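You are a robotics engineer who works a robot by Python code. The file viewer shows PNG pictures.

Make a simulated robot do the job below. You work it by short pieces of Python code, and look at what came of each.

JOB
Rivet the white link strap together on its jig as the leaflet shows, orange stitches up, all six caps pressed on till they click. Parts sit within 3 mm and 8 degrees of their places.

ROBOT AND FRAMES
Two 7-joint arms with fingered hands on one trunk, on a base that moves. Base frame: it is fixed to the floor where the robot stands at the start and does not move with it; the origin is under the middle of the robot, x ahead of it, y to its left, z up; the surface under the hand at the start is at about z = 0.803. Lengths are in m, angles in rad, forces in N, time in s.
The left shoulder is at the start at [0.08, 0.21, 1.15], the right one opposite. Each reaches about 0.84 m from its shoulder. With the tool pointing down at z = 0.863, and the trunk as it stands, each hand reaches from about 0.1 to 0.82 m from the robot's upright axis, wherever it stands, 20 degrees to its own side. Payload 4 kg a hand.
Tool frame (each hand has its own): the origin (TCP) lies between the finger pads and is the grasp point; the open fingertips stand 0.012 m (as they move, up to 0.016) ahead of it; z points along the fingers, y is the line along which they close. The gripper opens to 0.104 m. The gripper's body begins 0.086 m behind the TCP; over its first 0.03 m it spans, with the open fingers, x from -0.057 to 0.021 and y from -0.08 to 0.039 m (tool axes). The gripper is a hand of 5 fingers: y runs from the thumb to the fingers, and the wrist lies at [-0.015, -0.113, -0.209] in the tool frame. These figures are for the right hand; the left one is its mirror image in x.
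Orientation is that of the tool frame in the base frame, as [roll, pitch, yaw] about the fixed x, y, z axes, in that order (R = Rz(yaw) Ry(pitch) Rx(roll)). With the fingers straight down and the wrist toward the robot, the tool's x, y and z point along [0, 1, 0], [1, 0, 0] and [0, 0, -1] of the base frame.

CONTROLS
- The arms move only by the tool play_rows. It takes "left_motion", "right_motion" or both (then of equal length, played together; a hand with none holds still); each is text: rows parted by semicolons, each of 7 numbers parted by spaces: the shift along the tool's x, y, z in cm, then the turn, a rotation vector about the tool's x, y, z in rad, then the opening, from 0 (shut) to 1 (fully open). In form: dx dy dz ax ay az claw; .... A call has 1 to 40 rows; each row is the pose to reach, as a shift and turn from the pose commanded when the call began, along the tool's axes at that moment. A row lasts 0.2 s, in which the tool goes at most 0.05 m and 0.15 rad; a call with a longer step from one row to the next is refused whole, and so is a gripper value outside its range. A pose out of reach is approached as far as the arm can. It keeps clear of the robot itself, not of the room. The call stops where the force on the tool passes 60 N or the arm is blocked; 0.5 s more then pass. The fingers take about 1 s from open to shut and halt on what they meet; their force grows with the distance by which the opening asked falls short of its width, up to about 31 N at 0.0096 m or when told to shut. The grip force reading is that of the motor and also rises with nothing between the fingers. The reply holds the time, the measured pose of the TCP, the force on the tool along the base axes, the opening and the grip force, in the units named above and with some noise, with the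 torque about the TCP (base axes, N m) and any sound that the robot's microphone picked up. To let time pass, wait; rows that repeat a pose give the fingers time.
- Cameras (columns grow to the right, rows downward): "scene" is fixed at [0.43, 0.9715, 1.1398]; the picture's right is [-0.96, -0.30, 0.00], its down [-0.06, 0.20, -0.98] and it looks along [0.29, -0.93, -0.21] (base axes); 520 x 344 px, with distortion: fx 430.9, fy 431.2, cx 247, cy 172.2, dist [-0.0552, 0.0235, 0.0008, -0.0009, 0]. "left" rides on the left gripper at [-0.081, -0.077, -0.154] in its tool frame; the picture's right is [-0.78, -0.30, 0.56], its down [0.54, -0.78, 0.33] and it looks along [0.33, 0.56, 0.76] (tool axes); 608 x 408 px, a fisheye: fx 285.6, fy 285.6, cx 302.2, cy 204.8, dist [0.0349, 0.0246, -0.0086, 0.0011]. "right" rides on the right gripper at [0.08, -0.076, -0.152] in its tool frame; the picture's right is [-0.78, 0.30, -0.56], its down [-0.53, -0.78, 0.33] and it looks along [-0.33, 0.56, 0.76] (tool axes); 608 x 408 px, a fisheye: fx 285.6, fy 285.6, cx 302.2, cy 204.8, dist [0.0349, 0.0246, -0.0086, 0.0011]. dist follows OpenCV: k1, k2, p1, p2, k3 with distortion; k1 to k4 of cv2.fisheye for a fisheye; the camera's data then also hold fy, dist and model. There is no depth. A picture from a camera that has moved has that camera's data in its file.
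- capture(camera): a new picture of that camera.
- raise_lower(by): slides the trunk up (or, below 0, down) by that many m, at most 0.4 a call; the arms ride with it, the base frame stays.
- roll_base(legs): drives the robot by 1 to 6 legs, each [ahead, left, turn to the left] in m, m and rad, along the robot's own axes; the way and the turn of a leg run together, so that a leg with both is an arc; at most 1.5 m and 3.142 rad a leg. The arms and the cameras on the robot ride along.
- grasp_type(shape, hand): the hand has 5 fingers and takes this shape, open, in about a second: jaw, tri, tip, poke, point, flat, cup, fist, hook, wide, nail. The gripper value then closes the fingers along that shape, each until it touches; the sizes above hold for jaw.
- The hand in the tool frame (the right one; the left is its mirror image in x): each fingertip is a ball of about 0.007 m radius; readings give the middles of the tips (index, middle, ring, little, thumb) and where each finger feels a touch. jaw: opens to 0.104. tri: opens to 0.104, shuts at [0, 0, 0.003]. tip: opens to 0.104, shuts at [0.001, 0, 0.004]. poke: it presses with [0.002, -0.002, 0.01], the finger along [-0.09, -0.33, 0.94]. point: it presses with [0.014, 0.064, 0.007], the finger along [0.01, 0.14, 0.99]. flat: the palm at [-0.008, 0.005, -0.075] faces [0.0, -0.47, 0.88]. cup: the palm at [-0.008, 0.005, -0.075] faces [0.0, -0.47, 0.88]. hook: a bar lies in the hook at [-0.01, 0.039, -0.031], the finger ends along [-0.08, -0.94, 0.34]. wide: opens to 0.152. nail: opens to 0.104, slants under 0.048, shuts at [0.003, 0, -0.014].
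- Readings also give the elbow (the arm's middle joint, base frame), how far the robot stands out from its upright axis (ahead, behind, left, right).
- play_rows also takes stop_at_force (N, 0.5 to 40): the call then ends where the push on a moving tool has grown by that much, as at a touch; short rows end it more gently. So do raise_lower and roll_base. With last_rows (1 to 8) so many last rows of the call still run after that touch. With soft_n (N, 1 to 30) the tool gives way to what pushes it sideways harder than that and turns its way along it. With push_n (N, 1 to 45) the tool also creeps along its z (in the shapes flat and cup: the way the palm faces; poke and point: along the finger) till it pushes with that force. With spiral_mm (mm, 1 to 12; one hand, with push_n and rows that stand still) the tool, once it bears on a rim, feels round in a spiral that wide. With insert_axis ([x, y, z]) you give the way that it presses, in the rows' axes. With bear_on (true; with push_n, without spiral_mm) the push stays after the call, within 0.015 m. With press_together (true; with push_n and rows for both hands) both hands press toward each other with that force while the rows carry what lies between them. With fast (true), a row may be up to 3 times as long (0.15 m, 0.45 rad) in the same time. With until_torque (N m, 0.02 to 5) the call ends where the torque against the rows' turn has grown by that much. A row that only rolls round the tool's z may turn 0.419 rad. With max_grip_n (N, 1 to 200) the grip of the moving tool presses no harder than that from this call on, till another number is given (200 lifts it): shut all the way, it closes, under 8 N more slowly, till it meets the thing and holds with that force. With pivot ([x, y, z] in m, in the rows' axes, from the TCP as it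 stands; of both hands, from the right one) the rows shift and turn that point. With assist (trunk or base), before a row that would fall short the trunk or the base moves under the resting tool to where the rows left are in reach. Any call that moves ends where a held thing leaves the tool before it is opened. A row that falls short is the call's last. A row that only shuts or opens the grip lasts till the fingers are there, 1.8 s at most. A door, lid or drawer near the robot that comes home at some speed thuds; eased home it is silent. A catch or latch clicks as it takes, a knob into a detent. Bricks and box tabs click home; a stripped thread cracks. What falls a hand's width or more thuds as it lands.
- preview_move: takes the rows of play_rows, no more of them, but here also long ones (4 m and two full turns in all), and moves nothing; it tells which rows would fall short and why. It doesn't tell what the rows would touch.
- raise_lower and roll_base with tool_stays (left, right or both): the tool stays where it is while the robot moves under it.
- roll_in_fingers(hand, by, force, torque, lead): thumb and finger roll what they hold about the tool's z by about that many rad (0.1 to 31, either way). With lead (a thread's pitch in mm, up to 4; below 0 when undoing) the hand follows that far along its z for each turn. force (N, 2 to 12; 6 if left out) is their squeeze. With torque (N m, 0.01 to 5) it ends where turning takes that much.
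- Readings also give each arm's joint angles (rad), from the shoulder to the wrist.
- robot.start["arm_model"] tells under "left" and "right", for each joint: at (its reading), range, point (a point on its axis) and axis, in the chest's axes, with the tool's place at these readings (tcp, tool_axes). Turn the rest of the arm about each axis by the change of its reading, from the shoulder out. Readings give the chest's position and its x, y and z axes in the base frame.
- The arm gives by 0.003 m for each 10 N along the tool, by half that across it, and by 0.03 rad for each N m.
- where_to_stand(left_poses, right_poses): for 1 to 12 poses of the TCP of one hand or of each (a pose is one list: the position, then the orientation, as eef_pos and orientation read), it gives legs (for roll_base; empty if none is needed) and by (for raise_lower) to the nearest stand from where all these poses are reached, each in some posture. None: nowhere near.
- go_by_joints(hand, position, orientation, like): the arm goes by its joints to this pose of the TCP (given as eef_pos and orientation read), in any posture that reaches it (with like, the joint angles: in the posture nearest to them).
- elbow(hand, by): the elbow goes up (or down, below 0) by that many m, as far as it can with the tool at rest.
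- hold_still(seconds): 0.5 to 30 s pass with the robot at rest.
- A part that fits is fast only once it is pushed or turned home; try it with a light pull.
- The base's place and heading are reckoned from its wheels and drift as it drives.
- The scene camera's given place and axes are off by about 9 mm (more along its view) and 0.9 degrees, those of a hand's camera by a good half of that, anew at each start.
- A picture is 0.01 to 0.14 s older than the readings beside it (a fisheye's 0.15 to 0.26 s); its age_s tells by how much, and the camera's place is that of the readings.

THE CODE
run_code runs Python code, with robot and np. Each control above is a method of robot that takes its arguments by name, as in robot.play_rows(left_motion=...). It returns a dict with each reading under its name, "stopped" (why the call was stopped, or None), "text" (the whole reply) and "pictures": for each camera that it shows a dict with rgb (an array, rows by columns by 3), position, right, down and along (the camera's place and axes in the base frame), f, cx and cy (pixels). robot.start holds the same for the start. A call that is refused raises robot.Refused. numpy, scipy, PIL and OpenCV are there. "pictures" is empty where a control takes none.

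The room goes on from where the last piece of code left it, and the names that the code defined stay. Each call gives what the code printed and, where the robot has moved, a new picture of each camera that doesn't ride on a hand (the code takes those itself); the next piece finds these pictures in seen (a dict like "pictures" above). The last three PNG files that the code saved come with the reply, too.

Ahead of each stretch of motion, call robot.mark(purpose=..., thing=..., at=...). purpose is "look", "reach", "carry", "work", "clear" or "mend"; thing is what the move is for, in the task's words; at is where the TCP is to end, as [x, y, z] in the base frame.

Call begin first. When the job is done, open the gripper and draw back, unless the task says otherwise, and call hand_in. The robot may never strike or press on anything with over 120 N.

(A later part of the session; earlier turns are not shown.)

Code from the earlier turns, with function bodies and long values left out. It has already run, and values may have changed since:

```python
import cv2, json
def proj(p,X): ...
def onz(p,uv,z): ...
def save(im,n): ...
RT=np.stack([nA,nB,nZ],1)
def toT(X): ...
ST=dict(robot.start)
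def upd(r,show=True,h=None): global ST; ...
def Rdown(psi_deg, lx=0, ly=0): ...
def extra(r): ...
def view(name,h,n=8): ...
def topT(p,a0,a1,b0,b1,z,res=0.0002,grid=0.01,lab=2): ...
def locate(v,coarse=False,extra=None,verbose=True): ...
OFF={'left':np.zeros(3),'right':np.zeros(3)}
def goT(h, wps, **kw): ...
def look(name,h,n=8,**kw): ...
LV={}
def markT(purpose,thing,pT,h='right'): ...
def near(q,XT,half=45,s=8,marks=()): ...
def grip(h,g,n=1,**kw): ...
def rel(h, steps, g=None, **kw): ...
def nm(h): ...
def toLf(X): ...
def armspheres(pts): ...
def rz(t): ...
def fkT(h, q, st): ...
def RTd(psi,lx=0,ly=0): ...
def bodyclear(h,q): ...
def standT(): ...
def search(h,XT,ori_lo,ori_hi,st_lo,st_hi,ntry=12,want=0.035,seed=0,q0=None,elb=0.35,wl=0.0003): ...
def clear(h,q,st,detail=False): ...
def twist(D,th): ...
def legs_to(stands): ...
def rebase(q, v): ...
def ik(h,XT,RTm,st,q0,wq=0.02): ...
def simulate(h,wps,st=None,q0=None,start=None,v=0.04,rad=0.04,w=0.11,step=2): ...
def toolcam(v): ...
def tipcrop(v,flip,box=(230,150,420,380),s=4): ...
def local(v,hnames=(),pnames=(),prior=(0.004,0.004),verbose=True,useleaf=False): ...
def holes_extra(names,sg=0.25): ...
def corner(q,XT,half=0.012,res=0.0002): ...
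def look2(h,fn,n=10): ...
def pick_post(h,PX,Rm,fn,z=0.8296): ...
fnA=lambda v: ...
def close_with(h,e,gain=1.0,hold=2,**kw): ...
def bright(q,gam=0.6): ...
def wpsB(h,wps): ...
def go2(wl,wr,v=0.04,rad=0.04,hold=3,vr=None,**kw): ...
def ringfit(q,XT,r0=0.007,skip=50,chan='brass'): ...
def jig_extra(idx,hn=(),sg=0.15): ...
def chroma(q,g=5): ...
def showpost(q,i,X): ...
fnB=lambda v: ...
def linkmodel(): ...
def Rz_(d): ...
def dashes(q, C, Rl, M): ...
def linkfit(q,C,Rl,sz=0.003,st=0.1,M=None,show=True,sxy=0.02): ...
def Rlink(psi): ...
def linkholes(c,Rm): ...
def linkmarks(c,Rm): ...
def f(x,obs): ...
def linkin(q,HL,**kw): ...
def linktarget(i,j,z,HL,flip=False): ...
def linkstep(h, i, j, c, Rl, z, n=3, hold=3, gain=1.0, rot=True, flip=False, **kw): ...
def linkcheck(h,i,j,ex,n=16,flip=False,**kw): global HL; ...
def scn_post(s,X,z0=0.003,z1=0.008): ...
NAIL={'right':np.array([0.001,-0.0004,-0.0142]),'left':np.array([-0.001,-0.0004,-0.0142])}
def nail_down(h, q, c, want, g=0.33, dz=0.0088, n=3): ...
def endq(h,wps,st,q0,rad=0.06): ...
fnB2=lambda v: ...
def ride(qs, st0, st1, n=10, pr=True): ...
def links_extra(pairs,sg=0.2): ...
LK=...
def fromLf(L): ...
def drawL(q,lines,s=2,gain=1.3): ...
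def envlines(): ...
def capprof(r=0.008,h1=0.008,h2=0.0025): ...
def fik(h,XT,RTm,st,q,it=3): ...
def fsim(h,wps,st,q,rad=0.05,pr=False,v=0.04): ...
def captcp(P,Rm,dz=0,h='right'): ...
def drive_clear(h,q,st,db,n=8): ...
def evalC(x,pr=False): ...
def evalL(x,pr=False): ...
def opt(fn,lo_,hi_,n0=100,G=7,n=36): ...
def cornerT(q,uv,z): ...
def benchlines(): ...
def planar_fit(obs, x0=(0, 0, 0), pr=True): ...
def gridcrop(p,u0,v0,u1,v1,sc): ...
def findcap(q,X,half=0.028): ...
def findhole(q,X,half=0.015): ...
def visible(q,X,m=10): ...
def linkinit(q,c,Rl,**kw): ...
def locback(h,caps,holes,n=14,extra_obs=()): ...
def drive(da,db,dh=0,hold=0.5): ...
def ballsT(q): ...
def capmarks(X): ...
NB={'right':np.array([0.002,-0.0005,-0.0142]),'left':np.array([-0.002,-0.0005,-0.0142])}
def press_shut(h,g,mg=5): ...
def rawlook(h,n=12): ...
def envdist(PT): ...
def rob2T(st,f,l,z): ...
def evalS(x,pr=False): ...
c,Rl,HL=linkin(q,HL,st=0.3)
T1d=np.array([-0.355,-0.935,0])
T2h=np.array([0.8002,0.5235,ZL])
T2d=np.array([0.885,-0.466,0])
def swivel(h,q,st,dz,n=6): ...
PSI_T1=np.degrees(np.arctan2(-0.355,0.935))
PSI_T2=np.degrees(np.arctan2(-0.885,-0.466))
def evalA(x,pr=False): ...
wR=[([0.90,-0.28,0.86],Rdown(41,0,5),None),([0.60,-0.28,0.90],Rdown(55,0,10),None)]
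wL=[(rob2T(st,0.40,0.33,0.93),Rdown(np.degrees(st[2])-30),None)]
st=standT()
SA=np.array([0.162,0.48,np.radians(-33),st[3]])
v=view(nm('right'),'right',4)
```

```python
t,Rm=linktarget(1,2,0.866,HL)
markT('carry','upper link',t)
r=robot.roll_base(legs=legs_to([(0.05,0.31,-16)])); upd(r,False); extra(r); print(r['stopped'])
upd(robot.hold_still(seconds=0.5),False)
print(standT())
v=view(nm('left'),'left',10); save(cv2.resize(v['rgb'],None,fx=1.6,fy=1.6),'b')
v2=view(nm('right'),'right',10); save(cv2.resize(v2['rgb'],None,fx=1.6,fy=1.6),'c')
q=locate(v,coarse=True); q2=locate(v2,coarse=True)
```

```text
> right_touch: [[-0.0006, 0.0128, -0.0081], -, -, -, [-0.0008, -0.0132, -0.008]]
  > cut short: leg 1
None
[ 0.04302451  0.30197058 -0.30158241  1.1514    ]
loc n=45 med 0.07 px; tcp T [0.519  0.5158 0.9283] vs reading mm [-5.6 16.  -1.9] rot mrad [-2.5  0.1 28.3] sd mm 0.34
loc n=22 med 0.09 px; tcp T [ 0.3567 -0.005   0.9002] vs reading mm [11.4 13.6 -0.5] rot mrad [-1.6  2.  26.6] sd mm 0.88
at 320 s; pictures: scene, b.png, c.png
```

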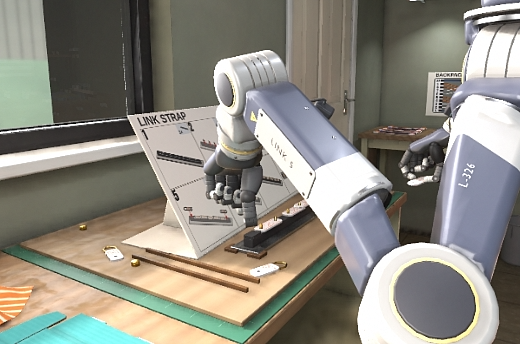

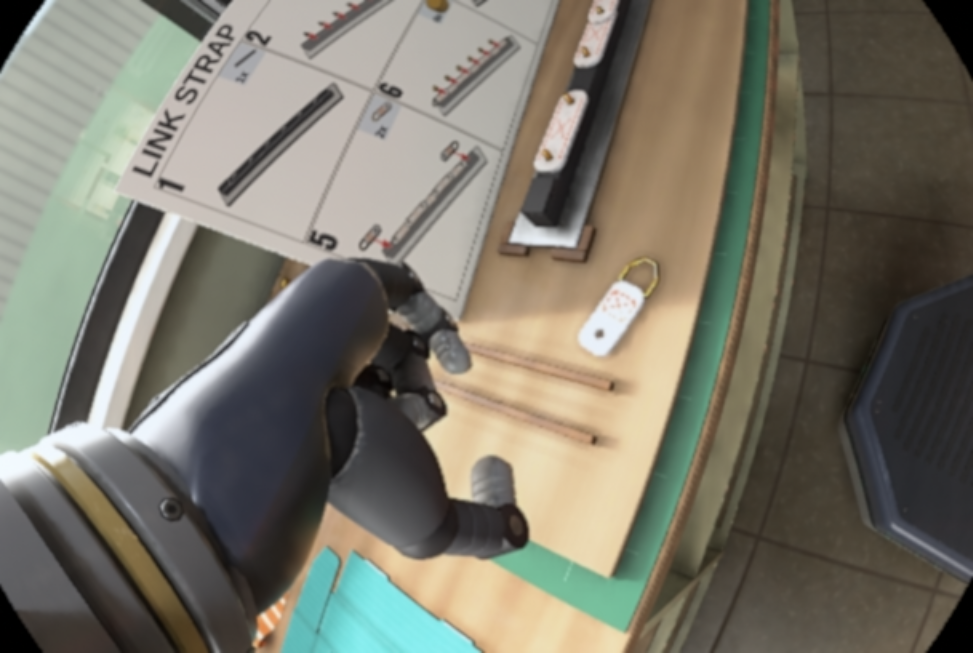

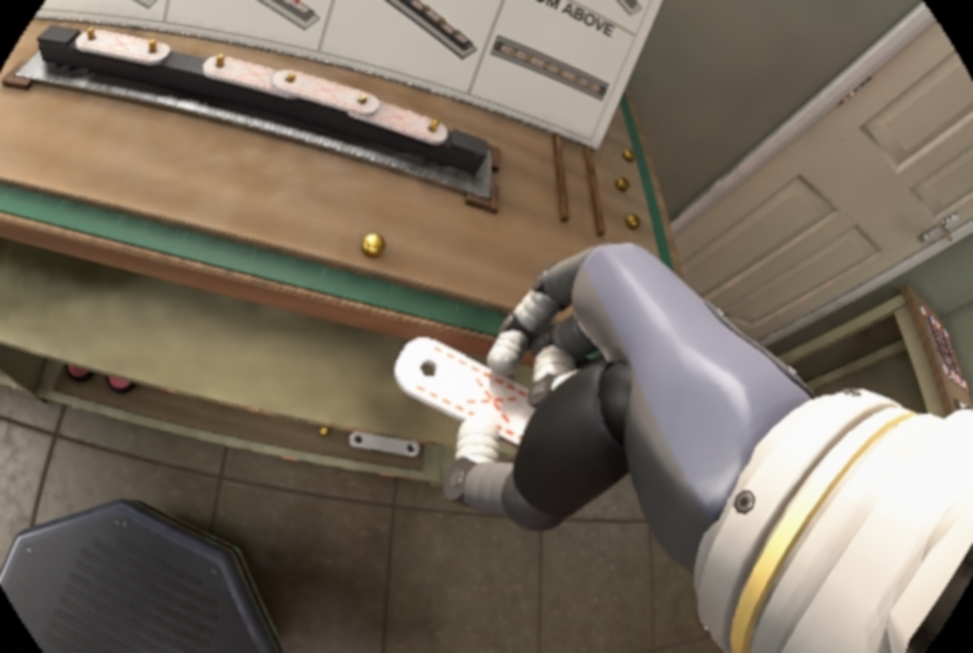

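```python
print(r['text'][:1500])
OFF['left']=np.zeros(3); OFF['right']=np.zeros(3)
q=locate(v,coarse=True); rebase(q,v); q=locate(v); LV['l_T1']=q; q2=locate(v2); LV['r_mid']=q2
st=standT(); SA=np.array([0.162,0.48,np.radians(-33),st[3]])
ride({'left':np.array(ST['left_joint angles']),'right':np.array(ST['right_joint angles'])},st,SA,n=5)
save(topT(q,0.49,0.57,0.37,0.47,0.818,res=0.000125),'a')
save(topT(q,0.56,0.65,0.22,0.40,0.846,res=0.0002),'b')
```

```text
time_s: 319.1
left_eef_pos: [0.5815, 0.371, 0.9285]
left_orientation: [-3.14, 0.0, 0.526]
left_wrist_force: [0.2, 0.0, -0.2]
left_wrist_torque: [0.0, -0.01, 0.01]
left_finger_gap: 0.0397
left_gripper_force: 0.0
left_shape: nail
left_fingertips: [[-0.0004, 0.027, -0.0129], [0.0096, -0.0039, -0.0472], [0.0252, -0.0066, -0.0552], [0.0369, -0.0083, -0.0625], [-0.0007, -0.0279, -0.0151]]
left_joint angles: [1.529, 0.918, -1.1, 1.969, 1.283, -1.571, -0.342]
left_elbow: [0.352, 0.6317, 0.9602]
right_eef_pos: [0.2936, -0.096, 0.8983]
right_orientation: [3.136, -0.174, 1.009]
right_wrist_force: [-0.1, -0.1, -0.5]
right_wrist_torque: [0.03, 0.01, -0.02]
right_finger_gap: 0.0205
right_gripper_force: 5.5
right_shape: nail
right_fingertips: [[0.0034, 0.0164, -0.014], [-0.009, -0.0026, -0.0571], [-0.025, -0.0046, -0.0639], [-0.0376, -0.0062, -0.0696], [0.0032, -0.0192, -0.0158]]
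right_touch: [[-0.0006, 0.0128, -0.0081], -, -, -, [-0.0008, -0.0132, -0.008]]
right_joint angles: [1.497, 0.656, -1.438, 2.33, 0.653, -1.576, 0.55]
right_elbow: [-0.061, -0.0903, 0.9096]
trunk travel left (down, up): [-0.524, 0.316]
robot x, y, heading: [0.0729, 0.2858, -0.525]
stands out: [0.462, 0.27, 0.513, 0.466]
chest position: [0.0684, 0.2825, 1.1489]
chest axes: [[0.868, -0.4965, -0.0013], [0.4965, 0.868, 0.0007], [0.0008, -0.0013, 1.0]]
cut short: leg 1
loc n=45 med 0.07 px; tcp T [0.519  0.5158 0.9283] vs reading mm [-5.6 16.  -1.9] rot mrad [-2.5  0.1 28.3] sd mm 0.34
MB yaw deg 0.30 tilt [-0.0024  0.0007] t [0.0479 0.0023 0.0015] stand [ 0.0431  0.3045 -0.2733  1.1514]
loc n=45 med 0.07 px; tcp T [0.519  0.5158 0.9283] vs reading mm [ 0.  -0.  -1.8] rot mrad [-2.4  0.3  0.1] sd mm 0.34
loc n=22 med 0.09 px; tcp T [ 0.3566 -0.0053  0.9001] vs reading mm [ 2.3  2.2 -0.6] rot mrad [-1.2  1.5 -1.1] sd mm 0.92
[0.043 0.304] -16 base 0.133 | l [0.52 0.52 0.93] 0.173 hand10-panel (table 0.140) | r [ 0.35 -0.01  0.9 ] 0.311 arm12-table (table 0.124)
[0.063 0.342] -19 base 0.113 | l [0.55 0.52 0.93] 0.149 hand8-panel (table 0.140) | r [0.35 0.01 0.9 ] 0.312 arm12-table (table 0.125)
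[0.084 0.379] -23 base 0.092 | l [0.58 0.53 0.93] 0.126 hand8-panel (table 0.131) | r [0.35 0.03 0.9 ] 0.311 arm12-table (table 0.125)
[0.108 0.414] -26 base 0.068 | l [0.61 0.54 0.93] 0.103 hand8-panel (table 0.105) | r [0.36 0.05 0.9 ] 0.310 arm12-table (table 0.124)
[0.134 0.448] -30 base 0.042 | l [0.64 0.54 0.93] 0.081 hand8-panel (table 0.090) | r [0.36 0.07 0.9 ] 0.307 arm12-table (table 0.123)
[0.162 0.48 ] -33 base 0.014 | l [0.68 0.54 0.93] 0.060 hand8-panel (table 0.087) | r [0.36 0.09 0.9 ] 0.304 arm12-table (table 0.122)
at 320 s; pictures: a.png, b.png
```

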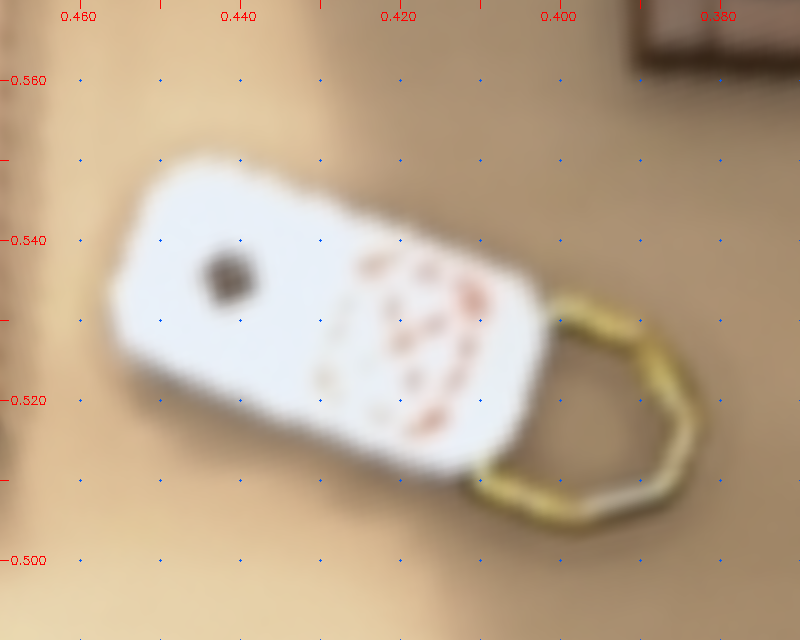

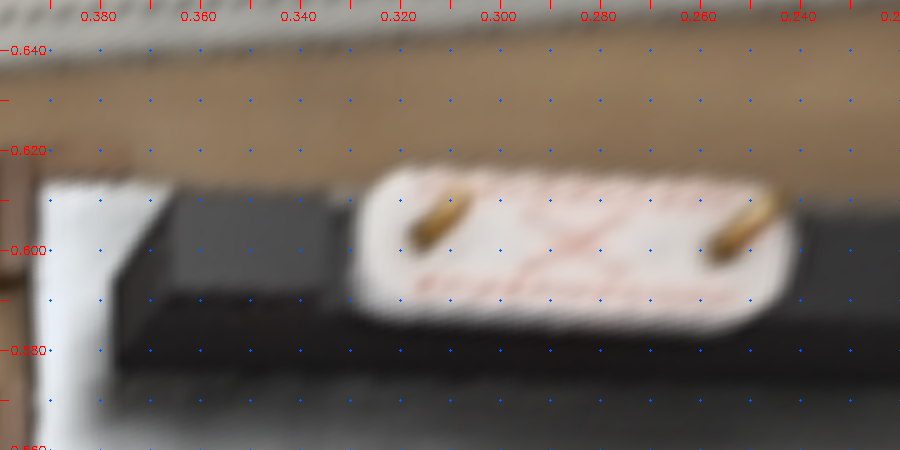

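```python
r=robot.roll_base(legs=legs_to([(0.164,0.48,-33)])); upd(r,False); extra(r); print(r['stopped'])
upd(robot.hold_still(seconds=0.5),False)
print(standT())
v=view(nm('left'),'left',12); save(cv2.resize(v['rgb'],None,fx=1.6,fy=1.6),'b')
v2=view(nm('right'),'right',12); save(cv2.resize(v2['rgb'],None,fx=1.6,fy=1.6),'c')
q=locate(v,coarse=True); q2=locate(v2,coarse=True)
```

```text
> right_touch: [[-0.0007, 0.0124, -0.0084], -, -, -, [-0.0008, -0.0129, -0.0073]]
None
[ 0.16255837  0.47922622 -0.58159056  1.1509    ]
loc n=50 med 0.10 px; tcp T [0.6811 0.54   0.928 ] vs reading mm [ 1.4  4.1 -1. ] rot mrad [-3.5  0.7  5.9] sd mm 0.13
loc n=24 med 0.07 px; tcp T [0.3708 0.0915 0.899 ] vs reading mm [ 6.6  4.6 -0.3] rot mrad [ 0.6 -2.5  1.7] sd mm 0.85
at 322 s; pictures: scene, b.png, c.png
```

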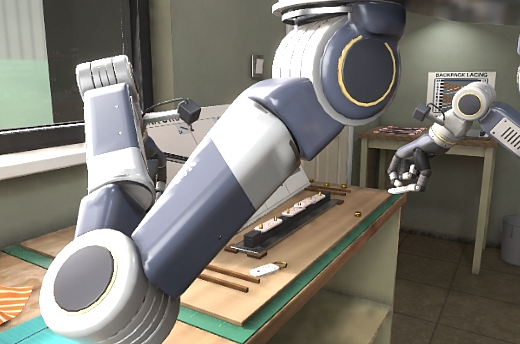

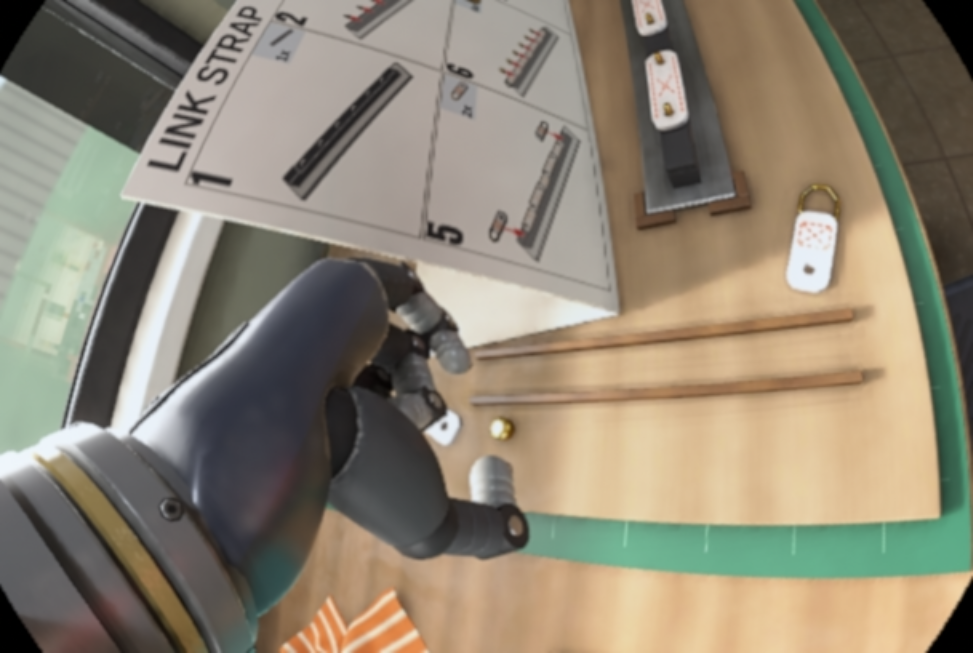

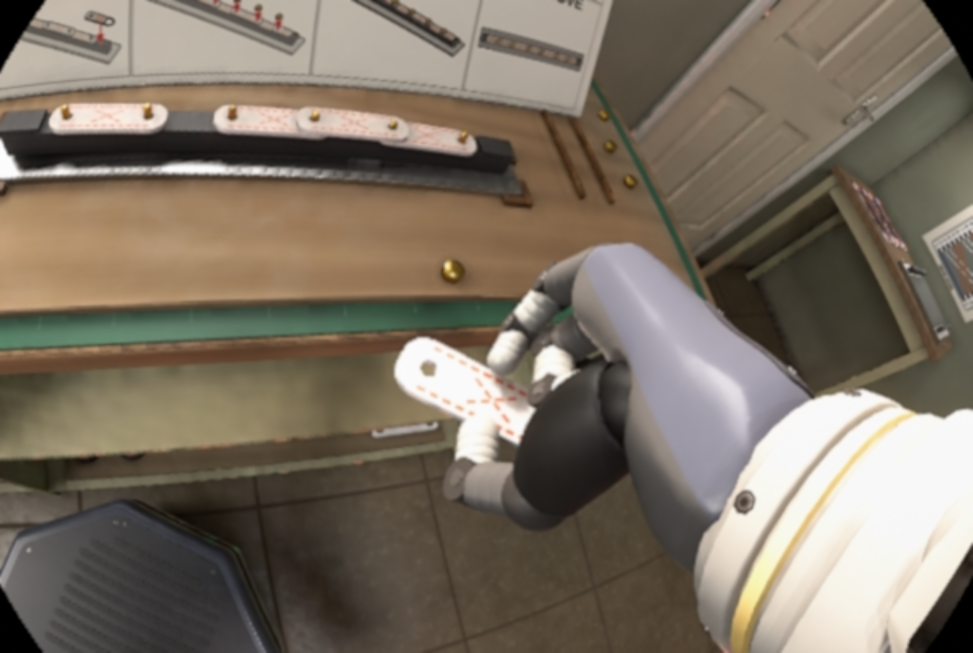

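```python
rebase(q,v); q=locate(v); OFF['left']=q['off'].copy(); LV['l_SA']=q; q2=locate(v2); LV['r_SA']=q2
c,Rl,HL=linkin(q2,HL,st=0.2)
st=standT(); t,Rm=linktarget(1,2,0.868,HL); print(t)
w=[(t+[-0.03,-0.015,0.03],Rm,None),(t,Rm,None)]
qq,*o=fsim('right',w,st,np.array(ST['right_joint angles']),pr=3); print(o)
markT('carry','upper link',t)
r=goT('right',w,hold=3)
q,c,Rl=linkcheck('right',1,2,None,st=0.2)
```

```text
MB yaw deg 0.64 tilt [-0.0032  0.0015] t [0.0523 0.0016 0.0015] stand [ 0.1642  0.4803 -0.5757  1.1509]
loc n=50 med 0.10 px; tcp T [0.6811 0.54   0.9281] vs reading mm [ 0. -0. -1.] rot mrad [-3.5  0.7  0. ] sd mm 0.13
loc n=24 med 0.07 px; tcp T [0.3708 0.0914 0.8992] vs reading mm [ 2.6  2.2 -0.1] rot mrad [ 0.8 -2.1 -3.8] sd mm 0.90
link n=18 med 0.15 px C [0.3681 0.0894 0.9089] yaw -35.88 slope long -2.2 across -2.0 sd [0.08 0.16 0.3 ] [0.4 0.3 0.1]
in hand mm [ -1.48  -0.88 -10.13] axis [0.978 0.005 0.209]
[0.60119616 0.22887347 0.85838212]
0 [0.372 0.093 0.901] e 0.0000 body 0.115 0.298 arm12-table (table 0.117) [ 1.46  0.66 -1.43  2.32  0.65 -1.57  0.56] elb [0.02 0.11 0.91]
3 [0.456 0.144 0.896] e 0.0000 body 0.114 0.215 hand8-panel (table 0.102) [ 1.    0.76 -1.32  2.12  0.7  -1.5   0.6 ] elb [0.09 0.06 0.93]
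6 [0.552 0.202 0.889] e 0.0000 body 0.103 0.122 hand8-panel (table 0.095) [ 0.58  0.92 -1.21  1.77  0.86 -1.34  0.48] elb [0.19 0.04 0.96]
9 [0.601 0.229 0.858] e 0.0000 body 0.092 0.062 hand8-panel (table 0.064) [ 0.4   0.94 -1.21  1.55  0.85 -1.21  0.43] elb [0.23 0.05 0.97]
[np.float64(0.06170298257990457), np.float64(2.4401052547238637e-08), np.float64(0.09219500635782628), np.float64(0.24676030780020808)]
  > left_mean force: [-0.13, 0.32, -0.07]
  > right_mean force: [-0.07, -0.15, 0.24]
  > right_touch: [[-0.0012, 0.0124, -0.0076], -, -, -, [-0.0006, -0.0134, -0.0068]]
  > right joints allow a turn about the tool's z of: [2.618, -2.094]
right T [0.5542 0.2073 0.8575] F [-0.8, -1.1, -0.2] gap 0.0205 grip 5.1 q [0.408, 0.941, -1.215, 1.573, 0.85, -1.208, 0.447] t 324.8 chest z 1.1496
loc n=69 med 0.06 px; tcp T [0.6037 0.2312 0.8588] vs reading mm [ 1.5  3.7 -0.2] rot mrad [0.2 3.  0.7] sd mm 0.09
link n=18 med 0.24 px C [0.603  0.2275 0.8685] yaw -0.31 slope long -0.8 across 0.2 sd [0.17 0.09 0.36] [0.4 0.5 0.2]
in hand mm [ -1.62  -0.97 -10.25] axis [0.974 0.007 0.224]
holes minus posts mm [[2.6, 2.28, 26.72], [2.28, 2.09, 27.56]]
crop origin 247 189 scale 8
at 325 s; pictures: scene, a.png
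```

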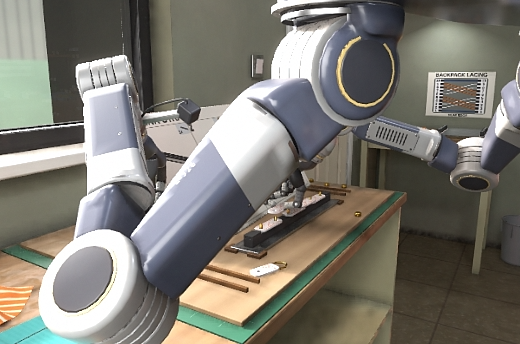

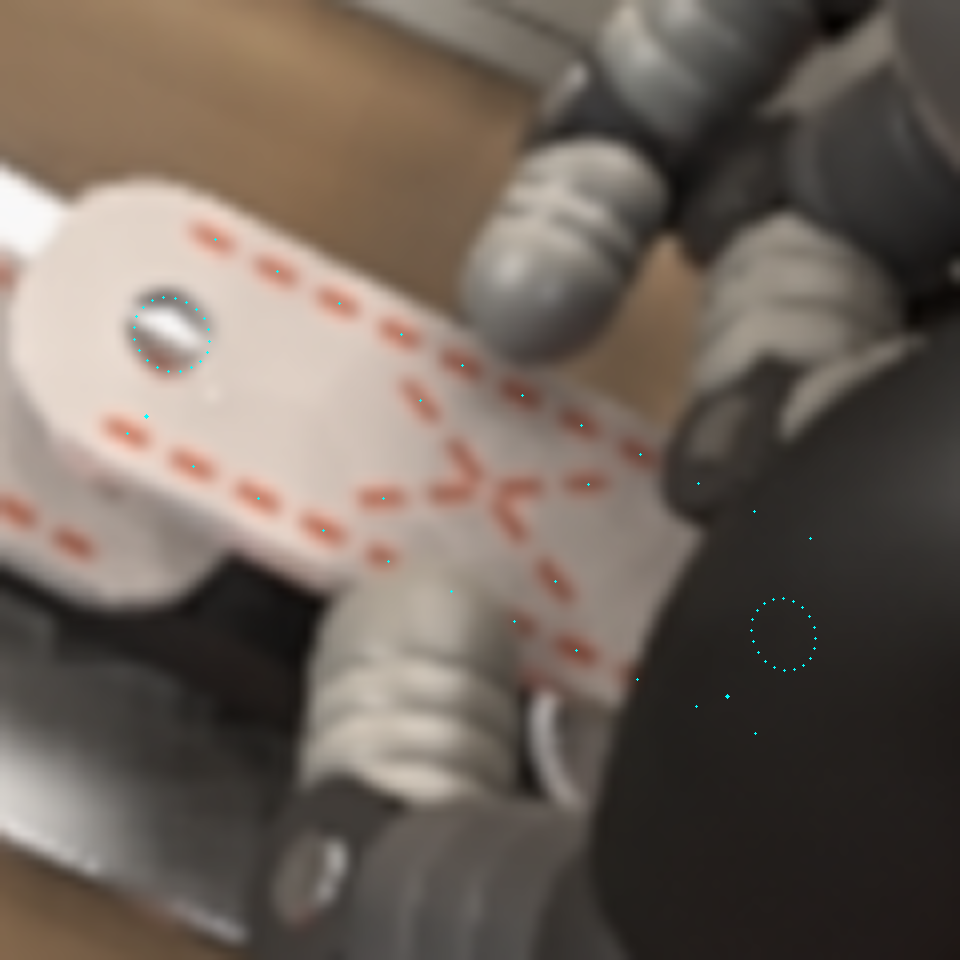

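```python
r=linkstep('right',1,2,c,Rl,0.8555,n=4,hold=3,stop_at_force=4)
print(r['stopped'])
q,c,Rl=linkcheck('right',1,2,None,st=0.2)
```

```text
> left_mean force: [-0.1, -0.17, 0.09]
  > right_mean force: [0.14, -0.26, -0.23]
  > right_touch: [[-0.0001, 0.0132, -0.008], -, -, -, [-0.0011, -0.0129, -0.007]]
  > right joints allow a turn about the tool's z of: [2.618, -2.094]
right T [0.551  0.2072 0.8449] F [-0.4, -0.3, -0.5] gap 0.0205 grip 5.2 q [0.431, 0.906, -1.227, 1.566, 0.85, -1.18, 0.412] t 326.4 chest z 1.1496
None
loc n=65 med 0.06 px; tcp T [0.6006 0.2295 0.8461] vs reading mm [ 1.5  2.  -0.3] rot mrad [-0.6  0.7  0.4] sd mm 0.09
link n=18 med 0.24 px C [0.5999 0.2256 0.8558] yaw 0.03 slope long 0.1 across 0.1 sd [0.18 0.09 0.36] [0.4 0.5 0.2]
in hand mm [ -1.6   -0.99 -10.29] axis [0.975 0.008 0.22 ]
holes minus posts mm [[-0.76, 0.43, 14.52], [-0.72, 0.23, 14.36]]
crop origin 247 189 scale 8
at 326 s; pictures: scene, a.png
```

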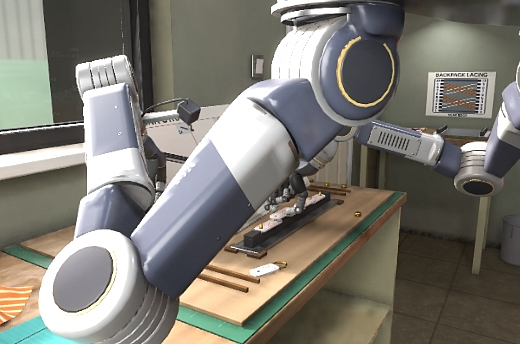

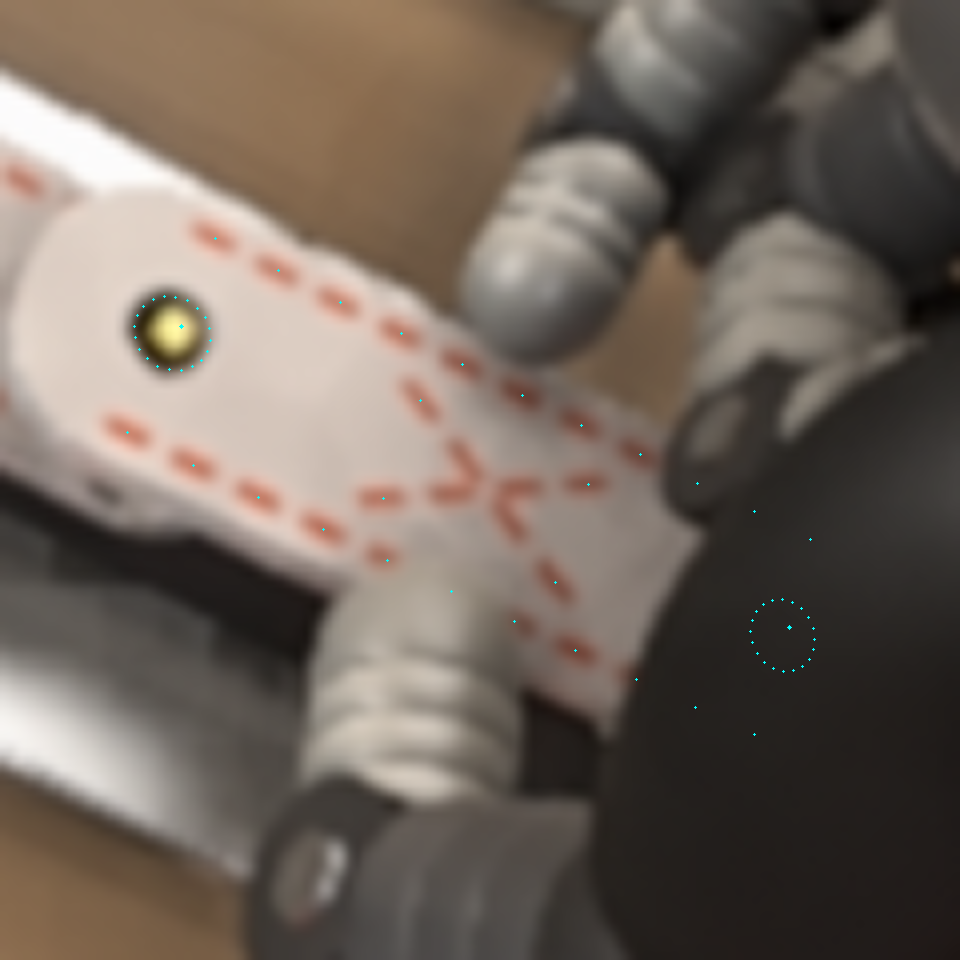

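```python
r=rel('right',[(0.0003,-0.0001,-0.002),(0.0005,-0.0002,-0.004),(0.0005,-0.0002,-0.0058),(0.0005,-0.0002,-0.0058),(0.0005,-0.0002,-0.0058)],stop_at_force=4)
print(r['stopped'])
q,c,Rl=linkcheck('right',1,2,None,st=0.2)
```

```text
> left_mean force: [-0.26, 0.51, 0.17]
  > right_mean force: [0.33, 0.13, -0.02]
  > right_touch: [[-0.0001, 0.0124, -0.0081], -, -, -, [-0.0005, -0.0128, -0.0069]]
  > right joints allow a turn about the tool's z of: [2.618, -2.094]
right T [0.5524 0.2057 0.8388] F [-0.4, -0.3, 0.2] gap 0.0205 grip 4.8 q [0.433, 0.895, -1.23, 1.553, 0.845, -1.166, 0.401] t 327.6 chest z 1.1496
None
loc n=62 med 0.05 px; tcp T [0.6014 0.2285 0.8402] vs reading mm [ 0.9  2.6 -0.1] rot mrad [-0.6  1.3  0.6] sd mm 0.09
link n=18 med 0.22 px C [0.6007 0.2246 0.8497] yaw 0.08 slope long -0.4 across 0.1 sd [0.17 0.08 0.35] [0.4 0.5 0.2]
in hand mm [ -1.65  -0.91 -10.14] axis [0.973 0.008 0.23 ]
holes minus posts mm [[0.09, -0.56, 8.17], [0.17, -0.75, 8.61]]
crop origin 247 189 scale 8
at 328 s; pictures: scene, a.png
```

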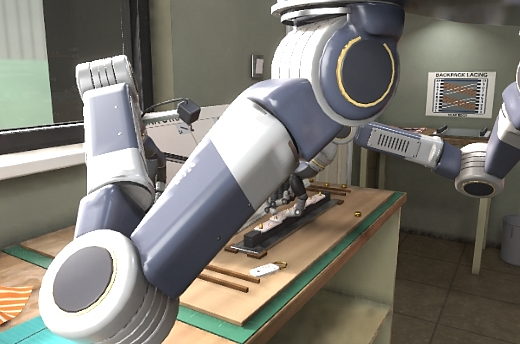

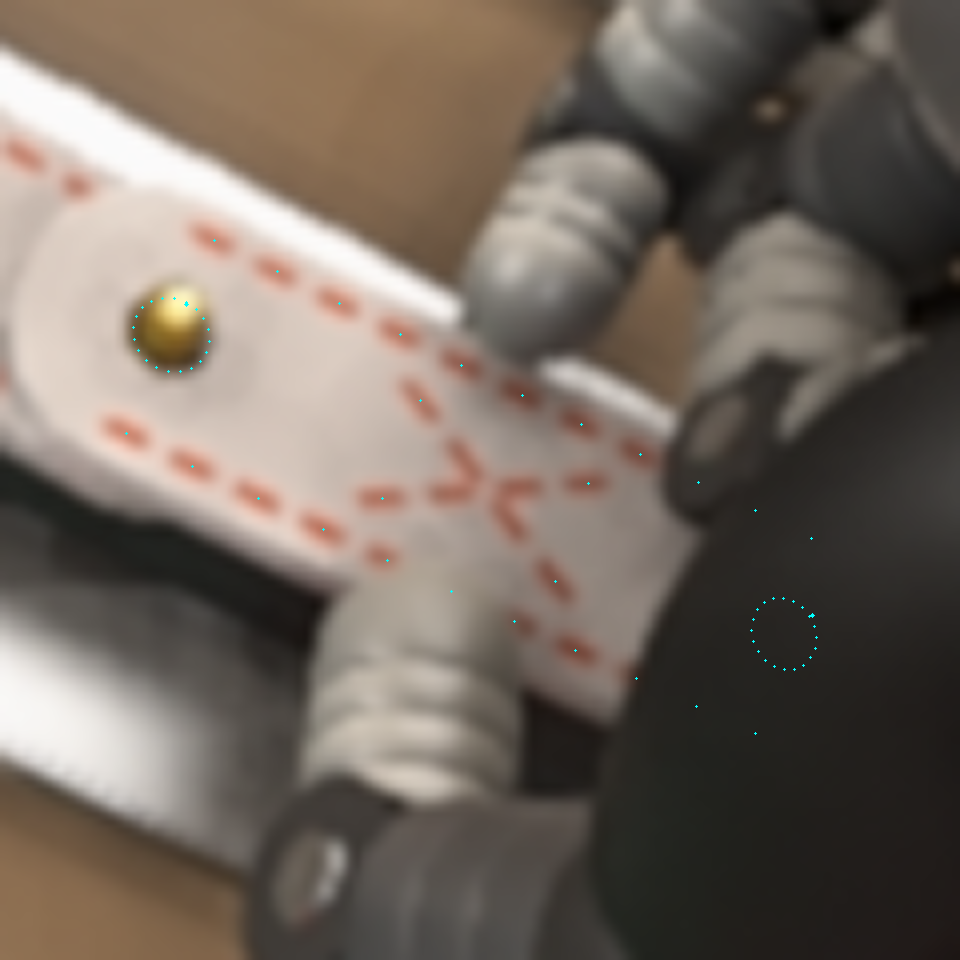

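```python
T1h=np.array([0.5353,0.4412,0.818]); print(T1d,T2h,T2d,PSI_T1,PSI_T2,NAIL,NB)
st=standT(); p,Rt=q['tcp']; pT=toT(p)
markT('clear','upper link',pT+[0,0,0.04])
r=grip('right',0.36,n=2)
g1=T1h+0.023*T1d; g1[2]=0.828; R1=Rdown(PSI_T1)
g2=T2h+0.023*T2d; g2[2]=0.828; R2=Rdown(PSI_T2)
wR=[(pT+[0,0,0.045],None,0.36),(g1+[0,-0.02,0.045],R1,0.37),(g1,R1,0.37)]
wL=[(g2+[-0.05,0.04,0.055],R2,0.37),(g2,R2,0.37)]
print(fsim('right',wR,st,np.array(ST['right_joint angles']),pr=3)[1:])
print(fsim('left',wL,st,np.array(ST['left_joint angles']),pr=3)[1:])
q=look(nm('right'),'right',10); c,Rl=linkfit(q,c,Rl)
save(near(q,c,half=60,s=8,marks=linkmarks(c,Rl)),'a')
```

```text
[-0.355 -0.935  0.   ] [0.8002 0.5235 0.818 ] [ 0.885 -0.466  0.   ] -20.790725274414715 -117.76921269025222 {'right': array([ 0.001 , -0.0004, -0.0142]), 'left': array([-0.001 , -0.0004, -0.0142])} {'right': array([ 0.002 , -0.0005, -0.0142]), 'left': array([-0.002 , -0.0005, -0.0142])}
  > left_mean force: [0.09, -0.06, 0.11]
  > right_mean force: [0.0, -0.28, 0.22]
  > right joints allow a turn about the tool's z of: [2.618, -2.094]
right T [0.5525 0.2057 0.8391] F [-0.1, 0.0, 0.4] gap 0.037 grip 0.0 q [0.433, 0.895, -1.23, 1.555, 0.845, -1.166, 0.401] t 329.3 chest z 1.1496
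[[0.0025, 0.0259, -0.0128], [0.0012, -0.0273, -0.0152]]
0 [0.6   0.227 0.852] e 0.0000 body 0.093 0.060 hand8-panel (table 0.057) [ 0.43  0.91 -1.22  1.56  0.85 -1.18  0.41] elb [0.23 0.06 0.96]
3 [0.577 0.284 0.881] e 0.0000 body 0.086 0.091 hand8-panel (table 0.088) [ 0.3   0.95 -1.26  1.76  0.64 -1.39  0.81] elb [0.26 0.07 0.97]
6 [0.534 0.384 0.873] e 0.0000 body 0.054 0.118 hand8-panel (table 0.081) [-0.12  0.96 -1.33  1.8   0.35 -1.77  1.33] elb [0.33 0.14 0.98]
9 [0.527 0.42  0.828] e 0.0000 body 0.041 0.101 hand8-panel (table 0.036) [-0.25  0.9  -1.39  1.69  0.25 -1.75  1.45] elb [0.33 0.17 0.96]
(np.float64(0.06008451473240688), np.float64(4.236164143458694e-08), np.float64(0.040578762896312556), np.float64(0.20815641866464962))
0 [0.682 0.541 0.932] e 0.0000 body 0.137 0.058 hand8-panel (table 0.088) [ 1.53  0.92 -1.1   1.95  1.3  -1.57 -0.37] elb [0.47 0.81 0.96]
3 [0.707 0.545 0.918] e 0.0000 body 0.141 0.048 hand8-panel (table 0.101) [ 1.44  0.98 -1.09  1.73  1.44 -1.59 -0.71] elb [0.49 0.81 0.98]
6 [0.736 0.548 0.902] e 0.0000 body 0.145 0.044 hand6-panel (table 0.110) [ 1.31  1.06 -1.08  1.44  1.56 -1.66 -1.09] elb [0.52 0.8  1.  ]
9 [0.767 0.55  0.884] e 0.0000 body 0.145 0.048 hand6-panel (table 0.092) [ 1.14  1.15 -1.09  1.12  1.63 -1.76 -1.48] elb [0.56 0.77 1.02]
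12 [0.816 0.516 0.833] e 0.0000 body 0.135 0.065 hand5-panel (table 0.041) [ 0.89  1.19 -1.1   0.72  1.61 -1.67 -1.71] elb [0.6  0.72 1.03]
13 [0.821 0.513 0.828] e 0.0000 body 0.134 0.069 hand5-panel (table 0.036) [ 0.87  1.19 -1.1   0.67  1.61 -1.66 -1.73] elb [0.6  0.71 1.03]
(np.float64(0.044349140857481414), np.float64(2.5540414859168863e-08), np.float64(0.13416876981953502), np.float64(0.2489394587466196))
loc n=62 med 0.05 px; tcp T [0.6014 0.2286 0.8404] vs reading mm [ 0.9  2.6 -0.2] rot mrad [-0.6  1.   0.6] sd mm 0.09
link n=19 med 0.11 px C [0.6002 0.2246 0.8505] yaw 1.25 slope long -0.0 across 0.6 sd [0.13 0.07 0.27] [0.3 0.3 0.1]
crop origin 247 190 scale 8
at 329 s; pictures: scene, a.png
```

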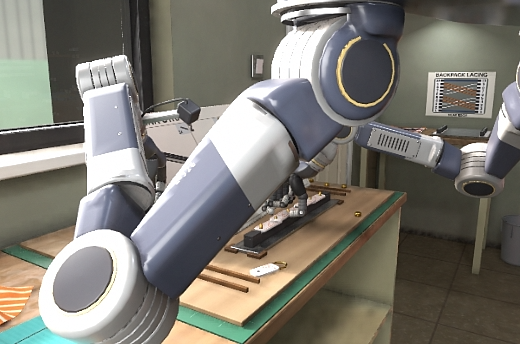

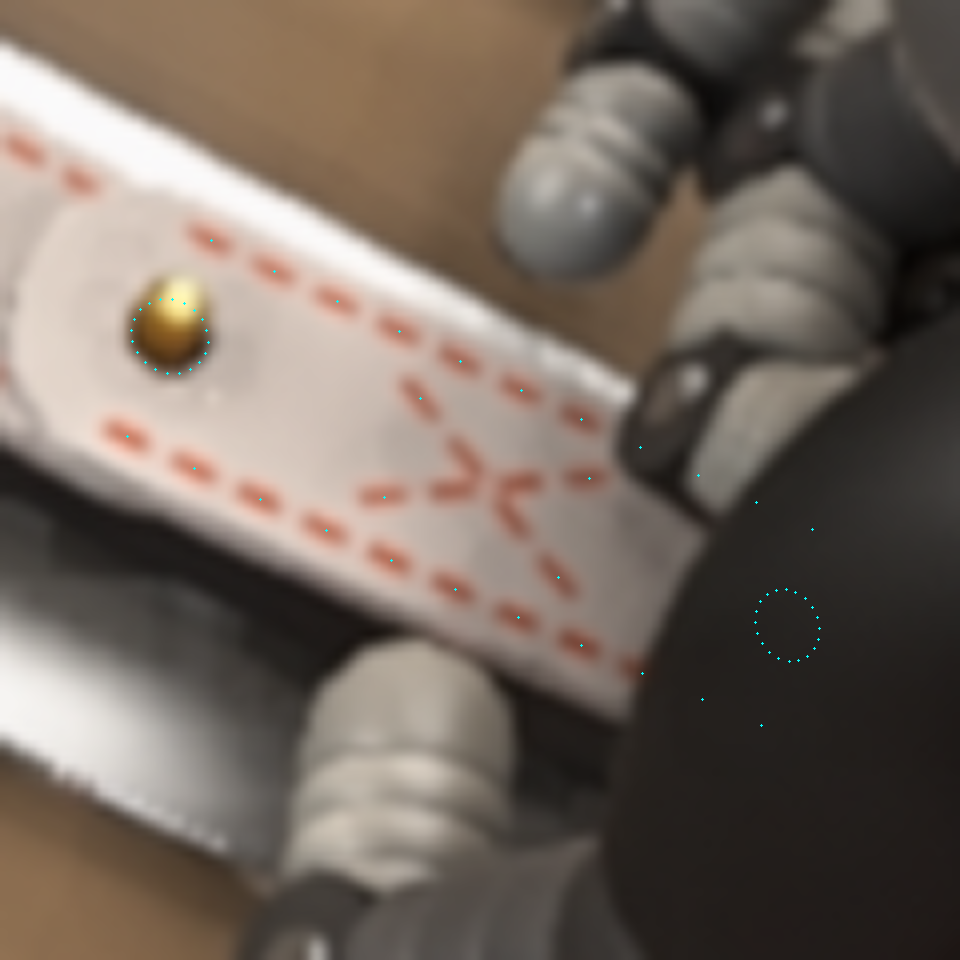

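```python
LK['2-3']=(c,Rl) if isinstance(LK,dict) else None
markT('reach','ring tab',g1)
r=go2(wL,wR,hold=3)
qr=look(nm('right'),'right',16); ql=look(nm('left'),'left',16)
save(np.hstack([near(qr,T1h+0.02*T1d,half=60,s=6),near(ql,T2h+0.02*T2d,half=60,s=6)]),'a')
save(cv2.resize(qr['rgb'],None,fx=1.6,fy=1.6),'b');save(cv2.resize(ql['rgb'],None,fx=1.6,fy=1.6),'c')
```

```text
> left_mean force: [-0.24, 0.31, -0.14]
  > right_mean force: [0.06, 0.02, 0.13]
  > left joints allow a turn about the tool's z of: [0.698, -4.538]
  > right joints allow a turn about the tool's z of: [1.571, -4.189]
left T [0.7758 0.4887 0.8289] F [-0.1, 0.8, -0.6] gap 0.0396 grip 0.1 q [0.869, 1.183, -1.061, 0.7, 1.58, -1.679, -1.714] t 333.5 chest z 1.1503
right T [0.4792 0.3979 0.828 ] F [-0.1, 0.2, -0.4] gap 0.037 grip 0.0 q [-0.237, 0.892, -1.386, 1.707, 0.244, -1.759, 1.44] t 333.5 chest z 1.1503
loc n=104 med 0.10 px; tcp T [0.5271 0.4189 0.8296] vs reading mm [1.9 1.6 0.1] rot mrad [-2.1 -0.  -1.4] sd mm 0.15
few features 0
few features 0
crop origin 224 191 scale 6
crop origin 259 203 scale 6
at 334 s; pictures: scene, a.png, b.png, c.png
```

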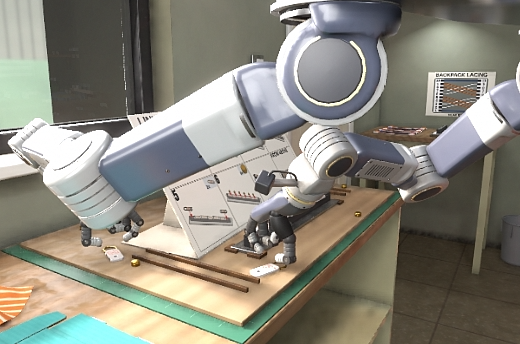

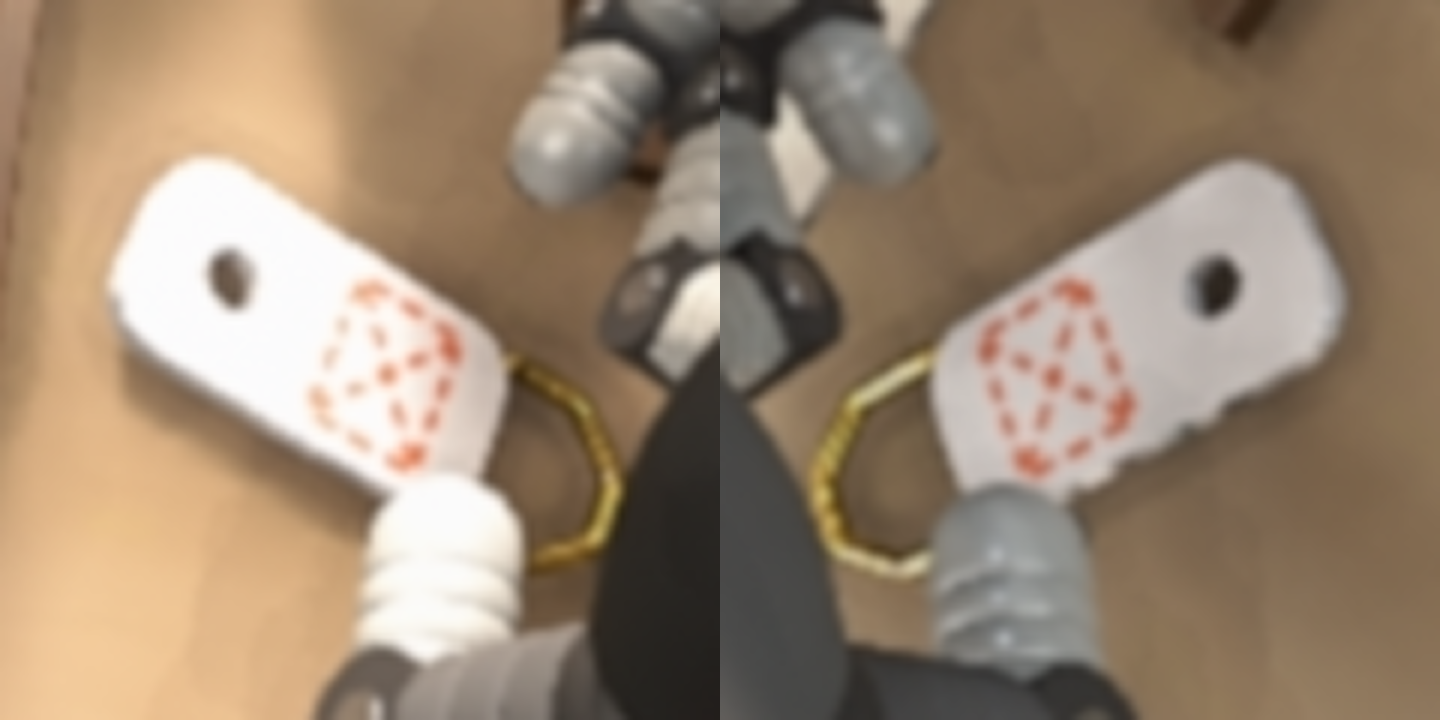

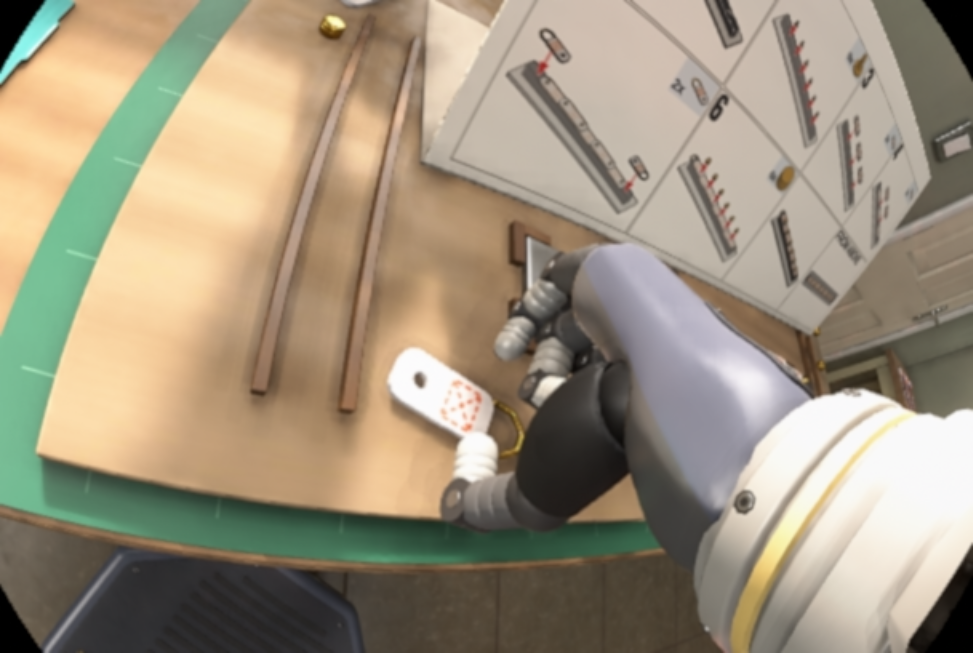

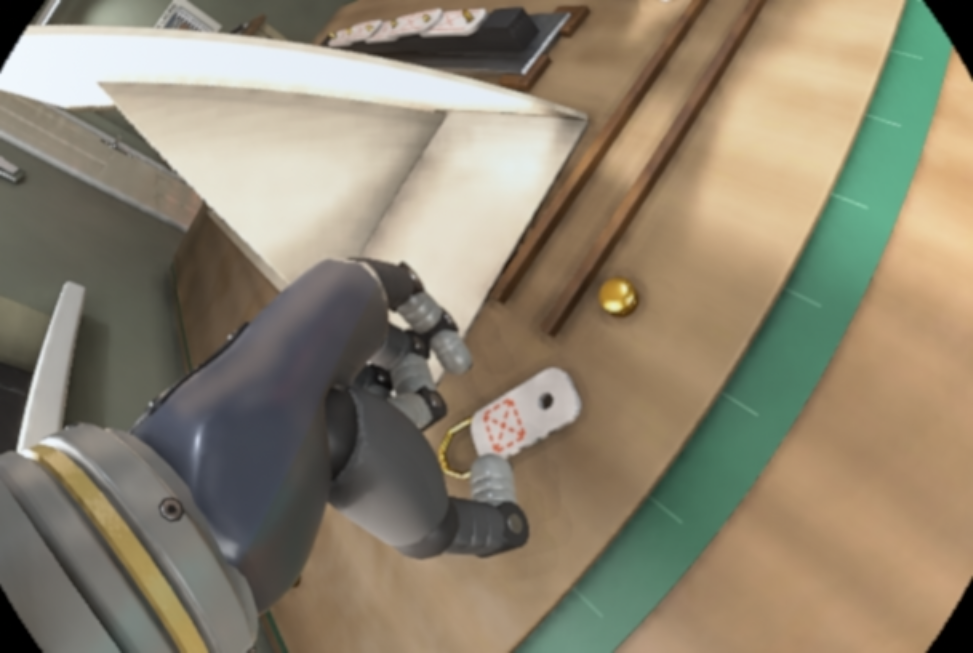

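```python
def Rtab(d): 
    d=np.array([d[0],d[1],0.]); d/=np.linalg.norm(d); return np.stack([d,np.cross([0,0,1.],d),[0,0,1.]],1)
TX,TY=np.meshgrid(np.arange(-0.02,0.0701,0.0001),np.arange(0.02,-0.0201,-0.0001))
def tabrect(q,H,Rt_):
    L=np.stack([TX,TY,0*TX],-1); uv=proj(q,(H+L@Rt_.T)@RT.T).astype(np.float32)
    return cv2.remap(q['rgbf'].astype(np.float32),uv[...,0],uv[...,1],cv2.INTER_CUBIC)
def tabshow(q,H,Rt_):
    im=np.clip(tabrect(q,H,Rt_),0,255).astype(np.uint8).copy()
    for x in np.arange(-0.02,0.07,0.005):
        for y in np.arange(-0.02,0.0201,0.005): cv2.drawMarker(im,(int(round((x+0.02)*1e4)),int(round((0.02-y)*1e4))),(0,120,255),0,9 if abs(x)+abs(y)<1e-6 else 3,1)
    return im
h1=toT(onz(qr,findhole(qr,T1h),0.818)); h2=toT(onz(ql,findhole(ql,T2h),0.818)); print(h1,h2)
save(np.vstack([tabshow(qr,h1,Rtab(T1d)),tabshow(ql,h2,Rtab(T2d))]),'a')
```

```text
[0.53558391 0.44176317 0.818     ] [0.80085057 0.52224626 0.818     ]
at 334 s; pictures: a.png
```

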